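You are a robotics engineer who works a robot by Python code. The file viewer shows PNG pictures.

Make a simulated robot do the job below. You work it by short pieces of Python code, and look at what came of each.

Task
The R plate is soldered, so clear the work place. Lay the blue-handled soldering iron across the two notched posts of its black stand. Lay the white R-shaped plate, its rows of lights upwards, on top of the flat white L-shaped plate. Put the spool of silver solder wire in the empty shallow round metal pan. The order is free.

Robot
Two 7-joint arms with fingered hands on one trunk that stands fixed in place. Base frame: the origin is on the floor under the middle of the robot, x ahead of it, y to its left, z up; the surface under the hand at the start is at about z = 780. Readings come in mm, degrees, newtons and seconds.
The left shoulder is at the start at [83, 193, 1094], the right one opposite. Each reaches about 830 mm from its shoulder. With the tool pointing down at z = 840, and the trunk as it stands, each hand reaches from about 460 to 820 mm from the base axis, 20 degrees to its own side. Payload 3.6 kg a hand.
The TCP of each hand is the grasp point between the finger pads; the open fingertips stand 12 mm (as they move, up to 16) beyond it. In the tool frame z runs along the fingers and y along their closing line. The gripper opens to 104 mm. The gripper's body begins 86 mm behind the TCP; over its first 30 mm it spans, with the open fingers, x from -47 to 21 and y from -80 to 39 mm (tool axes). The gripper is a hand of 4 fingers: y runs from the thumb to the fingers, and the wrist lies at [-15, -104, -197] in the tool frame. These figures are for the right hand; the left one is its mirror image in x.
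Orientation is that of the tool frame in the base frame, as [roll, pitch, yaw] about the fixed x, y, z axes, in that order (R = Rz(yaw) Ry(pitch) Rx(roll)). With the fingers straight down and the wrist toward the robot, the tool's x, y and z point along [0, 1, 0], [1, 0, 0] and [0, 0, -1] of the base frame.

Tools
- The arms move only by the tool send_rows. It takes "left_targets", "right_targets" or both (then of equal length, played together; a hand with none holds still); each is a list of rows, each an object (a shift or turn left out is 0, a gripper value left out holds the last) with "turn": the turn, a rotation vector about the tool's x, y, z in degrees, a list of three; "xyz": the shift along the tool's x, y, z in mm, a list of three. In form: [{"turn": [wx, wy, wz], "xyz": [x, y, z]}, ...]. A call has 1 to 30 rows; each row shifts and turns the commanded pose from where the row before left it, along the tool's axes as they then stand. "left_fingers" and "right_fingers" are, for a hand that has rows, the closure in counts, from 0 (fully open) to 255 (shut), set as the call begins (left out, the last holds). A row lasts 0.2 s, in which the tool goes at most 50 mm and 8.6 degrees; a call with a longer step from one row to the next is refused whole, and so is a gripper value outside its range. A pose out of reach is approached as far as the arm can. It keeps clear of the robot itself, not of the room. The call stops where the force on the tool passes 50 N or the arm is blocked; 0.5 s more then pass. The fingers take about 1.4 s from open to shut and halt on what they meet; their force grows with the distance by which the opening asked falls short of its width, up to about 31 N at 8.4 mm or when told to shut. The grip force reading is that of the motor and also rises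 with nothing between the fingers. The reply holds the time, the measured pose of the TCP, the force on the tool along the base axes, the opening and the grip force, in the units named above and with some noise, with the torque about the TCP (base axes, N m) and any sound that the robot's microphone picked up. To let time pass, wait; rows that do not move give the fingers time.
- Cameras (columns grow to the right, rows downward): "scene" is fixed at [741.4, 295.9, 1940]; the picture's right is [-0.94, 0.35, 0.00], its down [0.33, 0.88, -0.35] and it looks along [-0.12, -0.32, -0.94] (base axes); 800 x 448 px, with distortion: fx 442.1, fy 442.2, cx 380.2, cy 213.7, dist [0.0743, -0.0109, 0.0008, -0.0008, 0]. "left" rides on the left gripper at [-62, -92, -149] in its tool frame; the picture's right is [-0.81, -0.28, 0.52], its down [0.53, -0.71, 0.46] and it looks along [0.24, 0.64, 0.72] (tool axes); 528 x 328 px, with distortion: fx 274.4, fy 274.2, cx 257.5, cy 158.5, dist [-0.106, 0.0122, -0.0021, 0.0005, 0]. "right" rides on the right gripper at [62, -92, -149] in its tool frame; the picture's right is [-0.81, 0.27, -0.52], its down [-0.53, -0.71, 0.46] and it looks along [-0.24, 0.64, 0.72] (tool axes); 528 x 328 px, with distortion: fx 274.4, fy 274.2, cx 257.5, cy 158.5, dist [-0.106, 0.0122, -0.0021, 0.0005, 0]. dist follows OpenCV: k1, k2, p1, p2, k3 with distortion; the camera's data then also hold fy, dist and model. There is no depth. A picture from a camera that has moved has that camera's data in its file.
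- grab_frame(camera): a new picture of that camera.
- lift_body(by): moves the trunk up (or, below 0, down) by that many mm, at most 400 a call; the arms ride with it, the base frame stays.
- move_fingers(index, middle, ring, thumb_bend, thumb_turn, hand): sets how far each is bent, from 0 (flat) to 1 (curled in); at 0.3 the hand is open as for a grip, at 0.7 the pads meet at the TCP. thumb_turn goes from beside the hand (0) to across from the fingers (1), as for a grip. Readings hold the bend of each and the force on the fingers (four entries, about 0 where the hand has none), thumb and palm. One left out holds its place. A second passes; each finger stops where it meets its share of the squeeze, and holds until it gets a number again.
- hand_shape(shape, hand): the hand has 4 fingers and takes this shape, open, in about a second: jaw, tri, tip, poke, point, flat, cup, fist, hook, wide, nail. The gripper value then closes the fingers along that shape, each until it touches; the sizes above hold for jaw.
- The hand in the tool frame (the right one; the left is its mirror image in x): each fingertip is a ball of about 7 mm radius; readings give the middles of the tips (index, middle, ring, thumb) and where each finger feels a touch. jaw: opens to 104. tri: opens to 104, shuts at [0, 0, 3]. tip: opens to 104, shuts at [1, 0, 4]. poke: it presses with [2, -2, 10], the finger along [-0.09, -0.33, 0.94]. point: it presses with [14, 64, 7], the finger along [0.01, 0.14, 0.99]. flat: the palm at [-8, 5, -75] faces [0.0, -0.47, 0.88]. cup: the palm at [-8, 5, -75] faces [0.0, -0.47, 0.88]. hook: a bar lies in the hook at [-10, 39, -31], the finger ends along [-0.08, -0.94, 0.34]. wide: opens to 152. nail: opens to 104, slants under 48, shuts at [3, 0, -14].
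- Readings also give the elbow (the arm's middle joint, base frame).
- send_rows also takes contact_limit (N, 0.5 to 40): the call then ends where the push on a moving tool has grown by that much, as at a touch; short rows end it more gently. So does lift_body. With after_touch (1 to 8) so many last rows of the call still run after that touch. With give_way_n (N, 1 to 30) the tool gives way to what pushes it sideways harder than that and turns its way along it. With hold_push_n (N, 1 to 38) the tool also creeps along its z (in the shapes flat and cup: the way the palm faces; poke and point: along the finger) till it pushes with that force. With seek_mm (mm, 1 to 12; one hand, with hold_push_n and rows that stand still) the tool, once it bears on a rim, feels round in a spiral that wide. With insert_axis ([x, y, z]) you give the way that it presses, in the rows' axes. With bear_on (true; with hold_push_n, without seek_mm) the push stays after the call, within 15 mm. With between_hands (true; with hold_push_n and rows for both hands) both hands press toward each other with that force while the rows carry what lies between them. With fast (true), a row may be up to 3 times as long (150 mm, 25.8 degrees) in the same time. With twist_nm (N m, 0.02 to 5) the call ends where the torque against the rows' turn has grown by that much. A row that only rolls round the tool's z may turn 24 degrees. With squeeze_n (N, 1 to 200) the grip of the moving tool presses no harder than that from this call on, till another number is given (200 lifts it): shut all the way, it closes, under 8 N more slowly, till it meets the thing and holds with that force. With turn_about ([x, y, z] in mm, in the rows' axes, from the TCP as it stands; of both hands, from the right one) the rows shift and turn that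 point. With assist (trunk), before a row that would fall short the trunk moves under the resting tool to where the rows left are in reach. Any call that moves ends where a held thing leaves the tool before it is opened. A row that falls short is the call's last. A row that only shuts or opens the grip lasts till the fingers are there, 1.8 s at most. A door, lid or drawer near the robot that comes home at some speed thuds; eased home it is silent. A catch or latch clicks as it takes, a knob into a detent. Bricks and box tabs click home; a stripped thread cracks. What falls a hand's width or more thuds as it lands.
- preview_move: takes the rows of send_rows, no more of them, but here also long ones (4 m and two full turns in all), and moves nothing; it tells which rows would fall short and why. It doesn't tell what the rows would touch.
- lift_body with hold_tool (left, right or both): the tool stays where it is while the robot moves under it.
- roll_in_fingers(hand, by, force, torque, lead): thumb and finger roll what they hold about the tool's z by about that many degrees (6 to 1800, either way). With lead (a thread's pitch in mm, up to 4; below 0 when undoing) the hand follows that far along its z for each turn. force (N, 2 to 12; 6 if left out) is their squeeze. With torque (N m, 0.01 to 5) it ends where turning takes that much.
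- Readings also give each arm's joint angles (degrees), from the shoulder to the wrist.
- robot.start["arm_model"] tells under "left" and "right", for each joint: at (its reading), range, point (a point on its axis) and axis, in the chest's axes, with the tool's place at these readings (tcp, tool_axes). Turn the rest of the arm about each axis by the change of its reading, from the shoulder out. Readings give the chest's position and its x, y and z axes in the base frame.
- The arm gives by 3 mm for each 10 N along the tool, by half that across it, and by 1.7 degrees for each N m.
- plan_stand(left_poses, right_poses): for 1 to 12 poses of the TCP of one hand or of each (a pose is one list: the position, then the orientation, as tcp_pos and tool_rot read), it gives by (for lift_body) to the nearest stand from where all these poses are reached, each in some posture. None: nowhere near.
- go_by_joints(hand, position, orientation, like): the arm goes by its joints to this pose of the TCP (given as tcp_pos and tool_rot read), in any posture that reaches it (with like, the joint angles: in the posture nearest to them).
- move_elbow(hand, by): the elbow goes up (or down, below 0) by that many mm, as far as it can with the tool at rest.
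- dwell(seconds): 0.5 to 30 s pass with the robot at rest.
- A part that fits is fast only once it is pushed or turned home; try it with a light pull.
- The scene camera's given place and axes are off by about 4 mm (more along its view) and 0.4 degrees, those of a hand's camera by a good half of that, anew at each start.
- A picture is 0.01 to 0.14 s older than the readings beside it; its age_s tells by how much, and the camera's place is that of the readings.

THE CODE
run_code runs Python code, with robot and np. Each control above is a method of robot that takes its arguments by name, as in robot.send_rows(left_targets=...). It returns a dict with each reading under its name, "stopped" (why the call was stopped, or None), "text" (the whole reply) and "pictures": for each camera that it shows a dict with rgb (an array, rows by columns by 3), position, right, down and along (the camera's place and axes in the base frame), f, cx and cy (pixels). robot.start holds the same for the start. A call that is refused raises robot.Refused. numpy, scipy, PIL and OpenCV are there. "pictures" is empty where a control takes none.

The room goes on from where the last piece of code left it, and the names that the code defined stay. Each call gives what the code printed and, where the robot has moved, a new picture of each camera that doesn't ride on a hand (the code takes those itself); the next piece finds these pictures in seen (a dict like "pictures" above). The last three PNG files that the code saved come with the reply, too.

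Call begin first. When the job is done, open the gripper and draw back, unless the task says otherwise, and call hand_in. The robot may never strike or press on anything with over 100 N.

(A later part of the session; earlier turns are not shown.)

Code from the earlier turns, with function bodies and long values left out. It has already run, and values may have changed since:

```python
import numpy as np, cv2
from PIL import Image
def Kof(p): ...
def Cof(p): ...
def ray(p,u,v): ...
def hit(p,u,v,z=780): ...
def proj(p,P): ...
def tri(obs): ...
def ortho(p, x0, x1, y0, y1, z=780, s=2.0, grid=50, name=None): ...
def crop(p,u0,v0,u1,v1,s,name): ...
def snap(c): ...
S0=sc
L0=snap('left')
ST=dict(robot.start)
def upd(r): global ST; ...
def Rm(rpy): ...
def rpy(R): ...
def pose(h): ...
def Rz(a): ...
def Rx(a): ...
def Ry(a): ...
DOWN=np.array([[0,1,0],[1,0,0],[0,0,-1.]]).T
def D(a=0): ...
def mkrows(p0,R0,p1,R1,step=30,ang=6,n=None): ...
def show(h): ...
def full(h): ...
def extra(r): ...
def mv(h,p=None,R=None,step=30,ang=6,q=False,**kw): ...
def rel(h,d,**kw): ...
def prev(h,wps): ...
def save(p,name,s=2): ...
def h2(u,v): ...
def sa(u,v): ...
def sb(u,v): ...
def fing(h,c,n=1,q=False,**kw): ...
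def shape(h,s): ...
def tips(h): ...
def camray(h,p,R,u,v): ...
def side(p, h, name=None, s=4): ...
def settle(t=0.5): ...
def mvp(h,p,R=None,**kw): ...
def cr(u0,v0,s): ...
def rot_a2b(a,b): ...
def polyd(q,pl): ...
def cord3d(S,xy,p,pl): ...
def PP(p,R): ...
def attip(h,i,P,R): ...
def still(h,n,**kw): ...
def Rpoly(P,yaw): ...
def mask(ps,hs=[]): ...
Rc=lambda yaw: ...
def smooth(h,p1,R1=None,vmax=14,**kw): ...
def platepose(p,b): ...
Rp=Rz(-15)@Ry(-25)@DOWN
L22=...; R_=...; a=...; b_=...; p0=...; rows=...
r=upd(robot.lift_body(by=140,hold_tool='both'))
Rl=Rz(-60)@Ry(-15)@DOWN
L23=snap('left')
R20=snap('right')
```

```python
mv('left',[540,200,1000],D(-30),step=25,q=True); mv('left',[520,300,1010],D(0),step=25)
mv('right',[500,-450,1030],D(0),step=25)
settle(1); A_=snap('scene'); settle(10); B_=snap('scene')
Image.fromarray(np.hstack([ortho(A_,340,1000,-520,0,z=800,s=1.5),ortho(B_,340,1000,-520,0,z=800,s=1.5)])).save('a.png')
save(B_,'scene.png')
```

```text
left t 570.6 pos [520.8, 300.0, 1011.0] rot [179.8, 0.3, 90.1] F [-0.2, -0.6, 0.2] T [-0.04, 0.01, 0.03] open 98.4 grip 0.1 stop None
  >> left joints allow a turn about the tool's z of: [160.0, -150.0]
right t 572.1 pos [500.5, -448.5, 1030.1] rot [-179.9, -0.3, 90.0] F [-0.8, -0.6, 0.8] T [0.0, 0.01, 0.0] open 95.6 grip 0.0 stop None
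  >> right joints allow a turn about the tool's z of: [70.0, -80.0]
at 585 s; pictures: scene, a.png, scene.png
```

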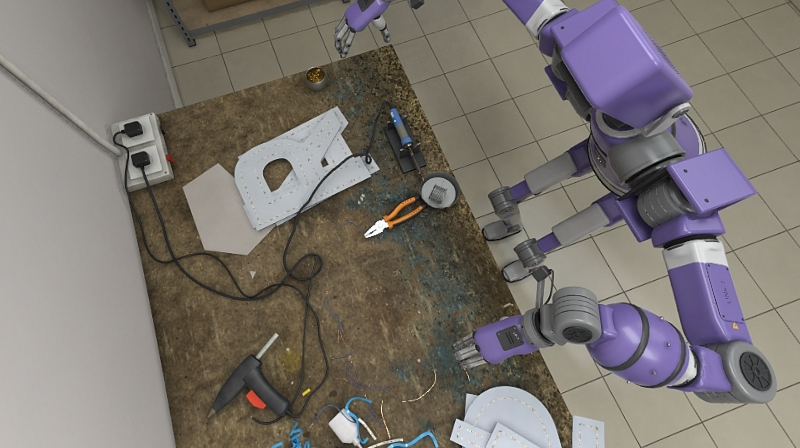

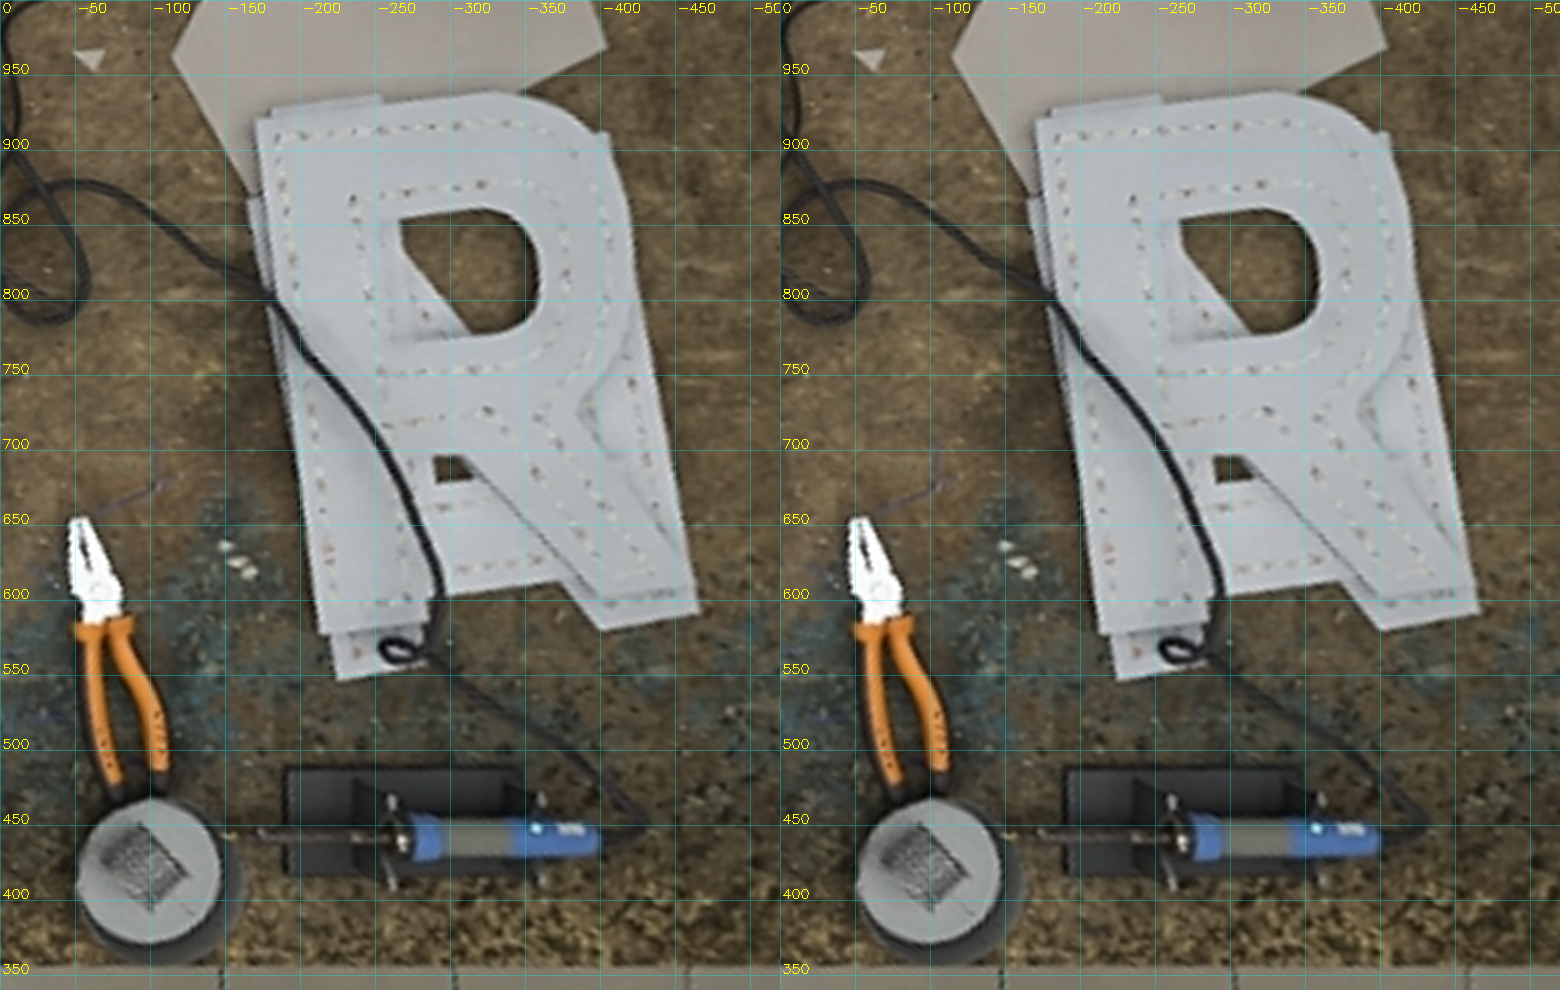

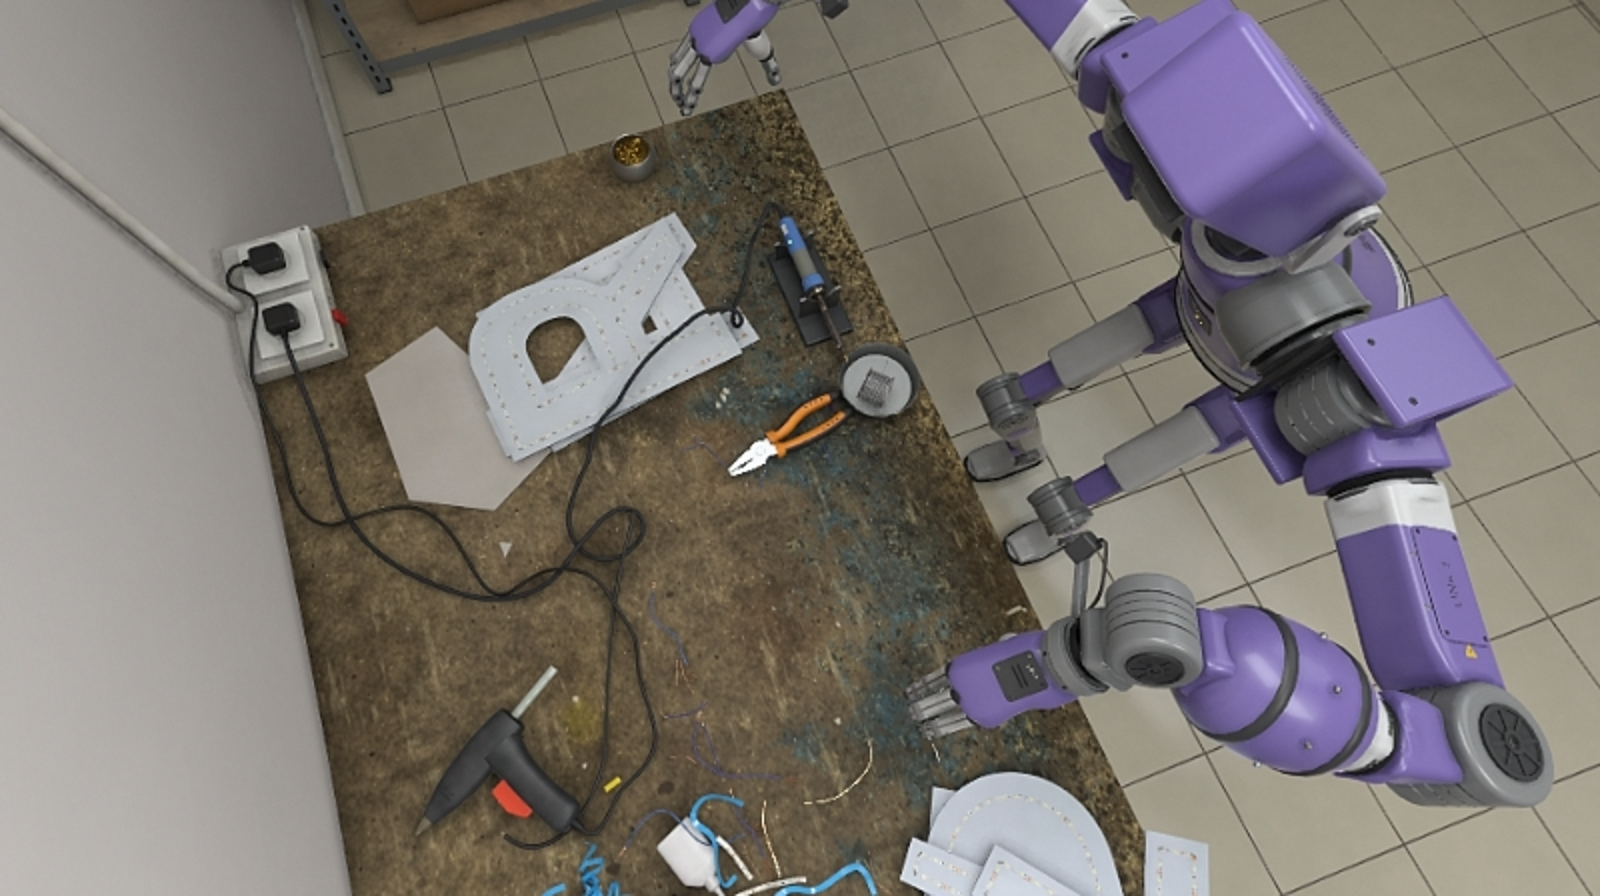

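Request:
hand_in()

```text
Handed in.
```

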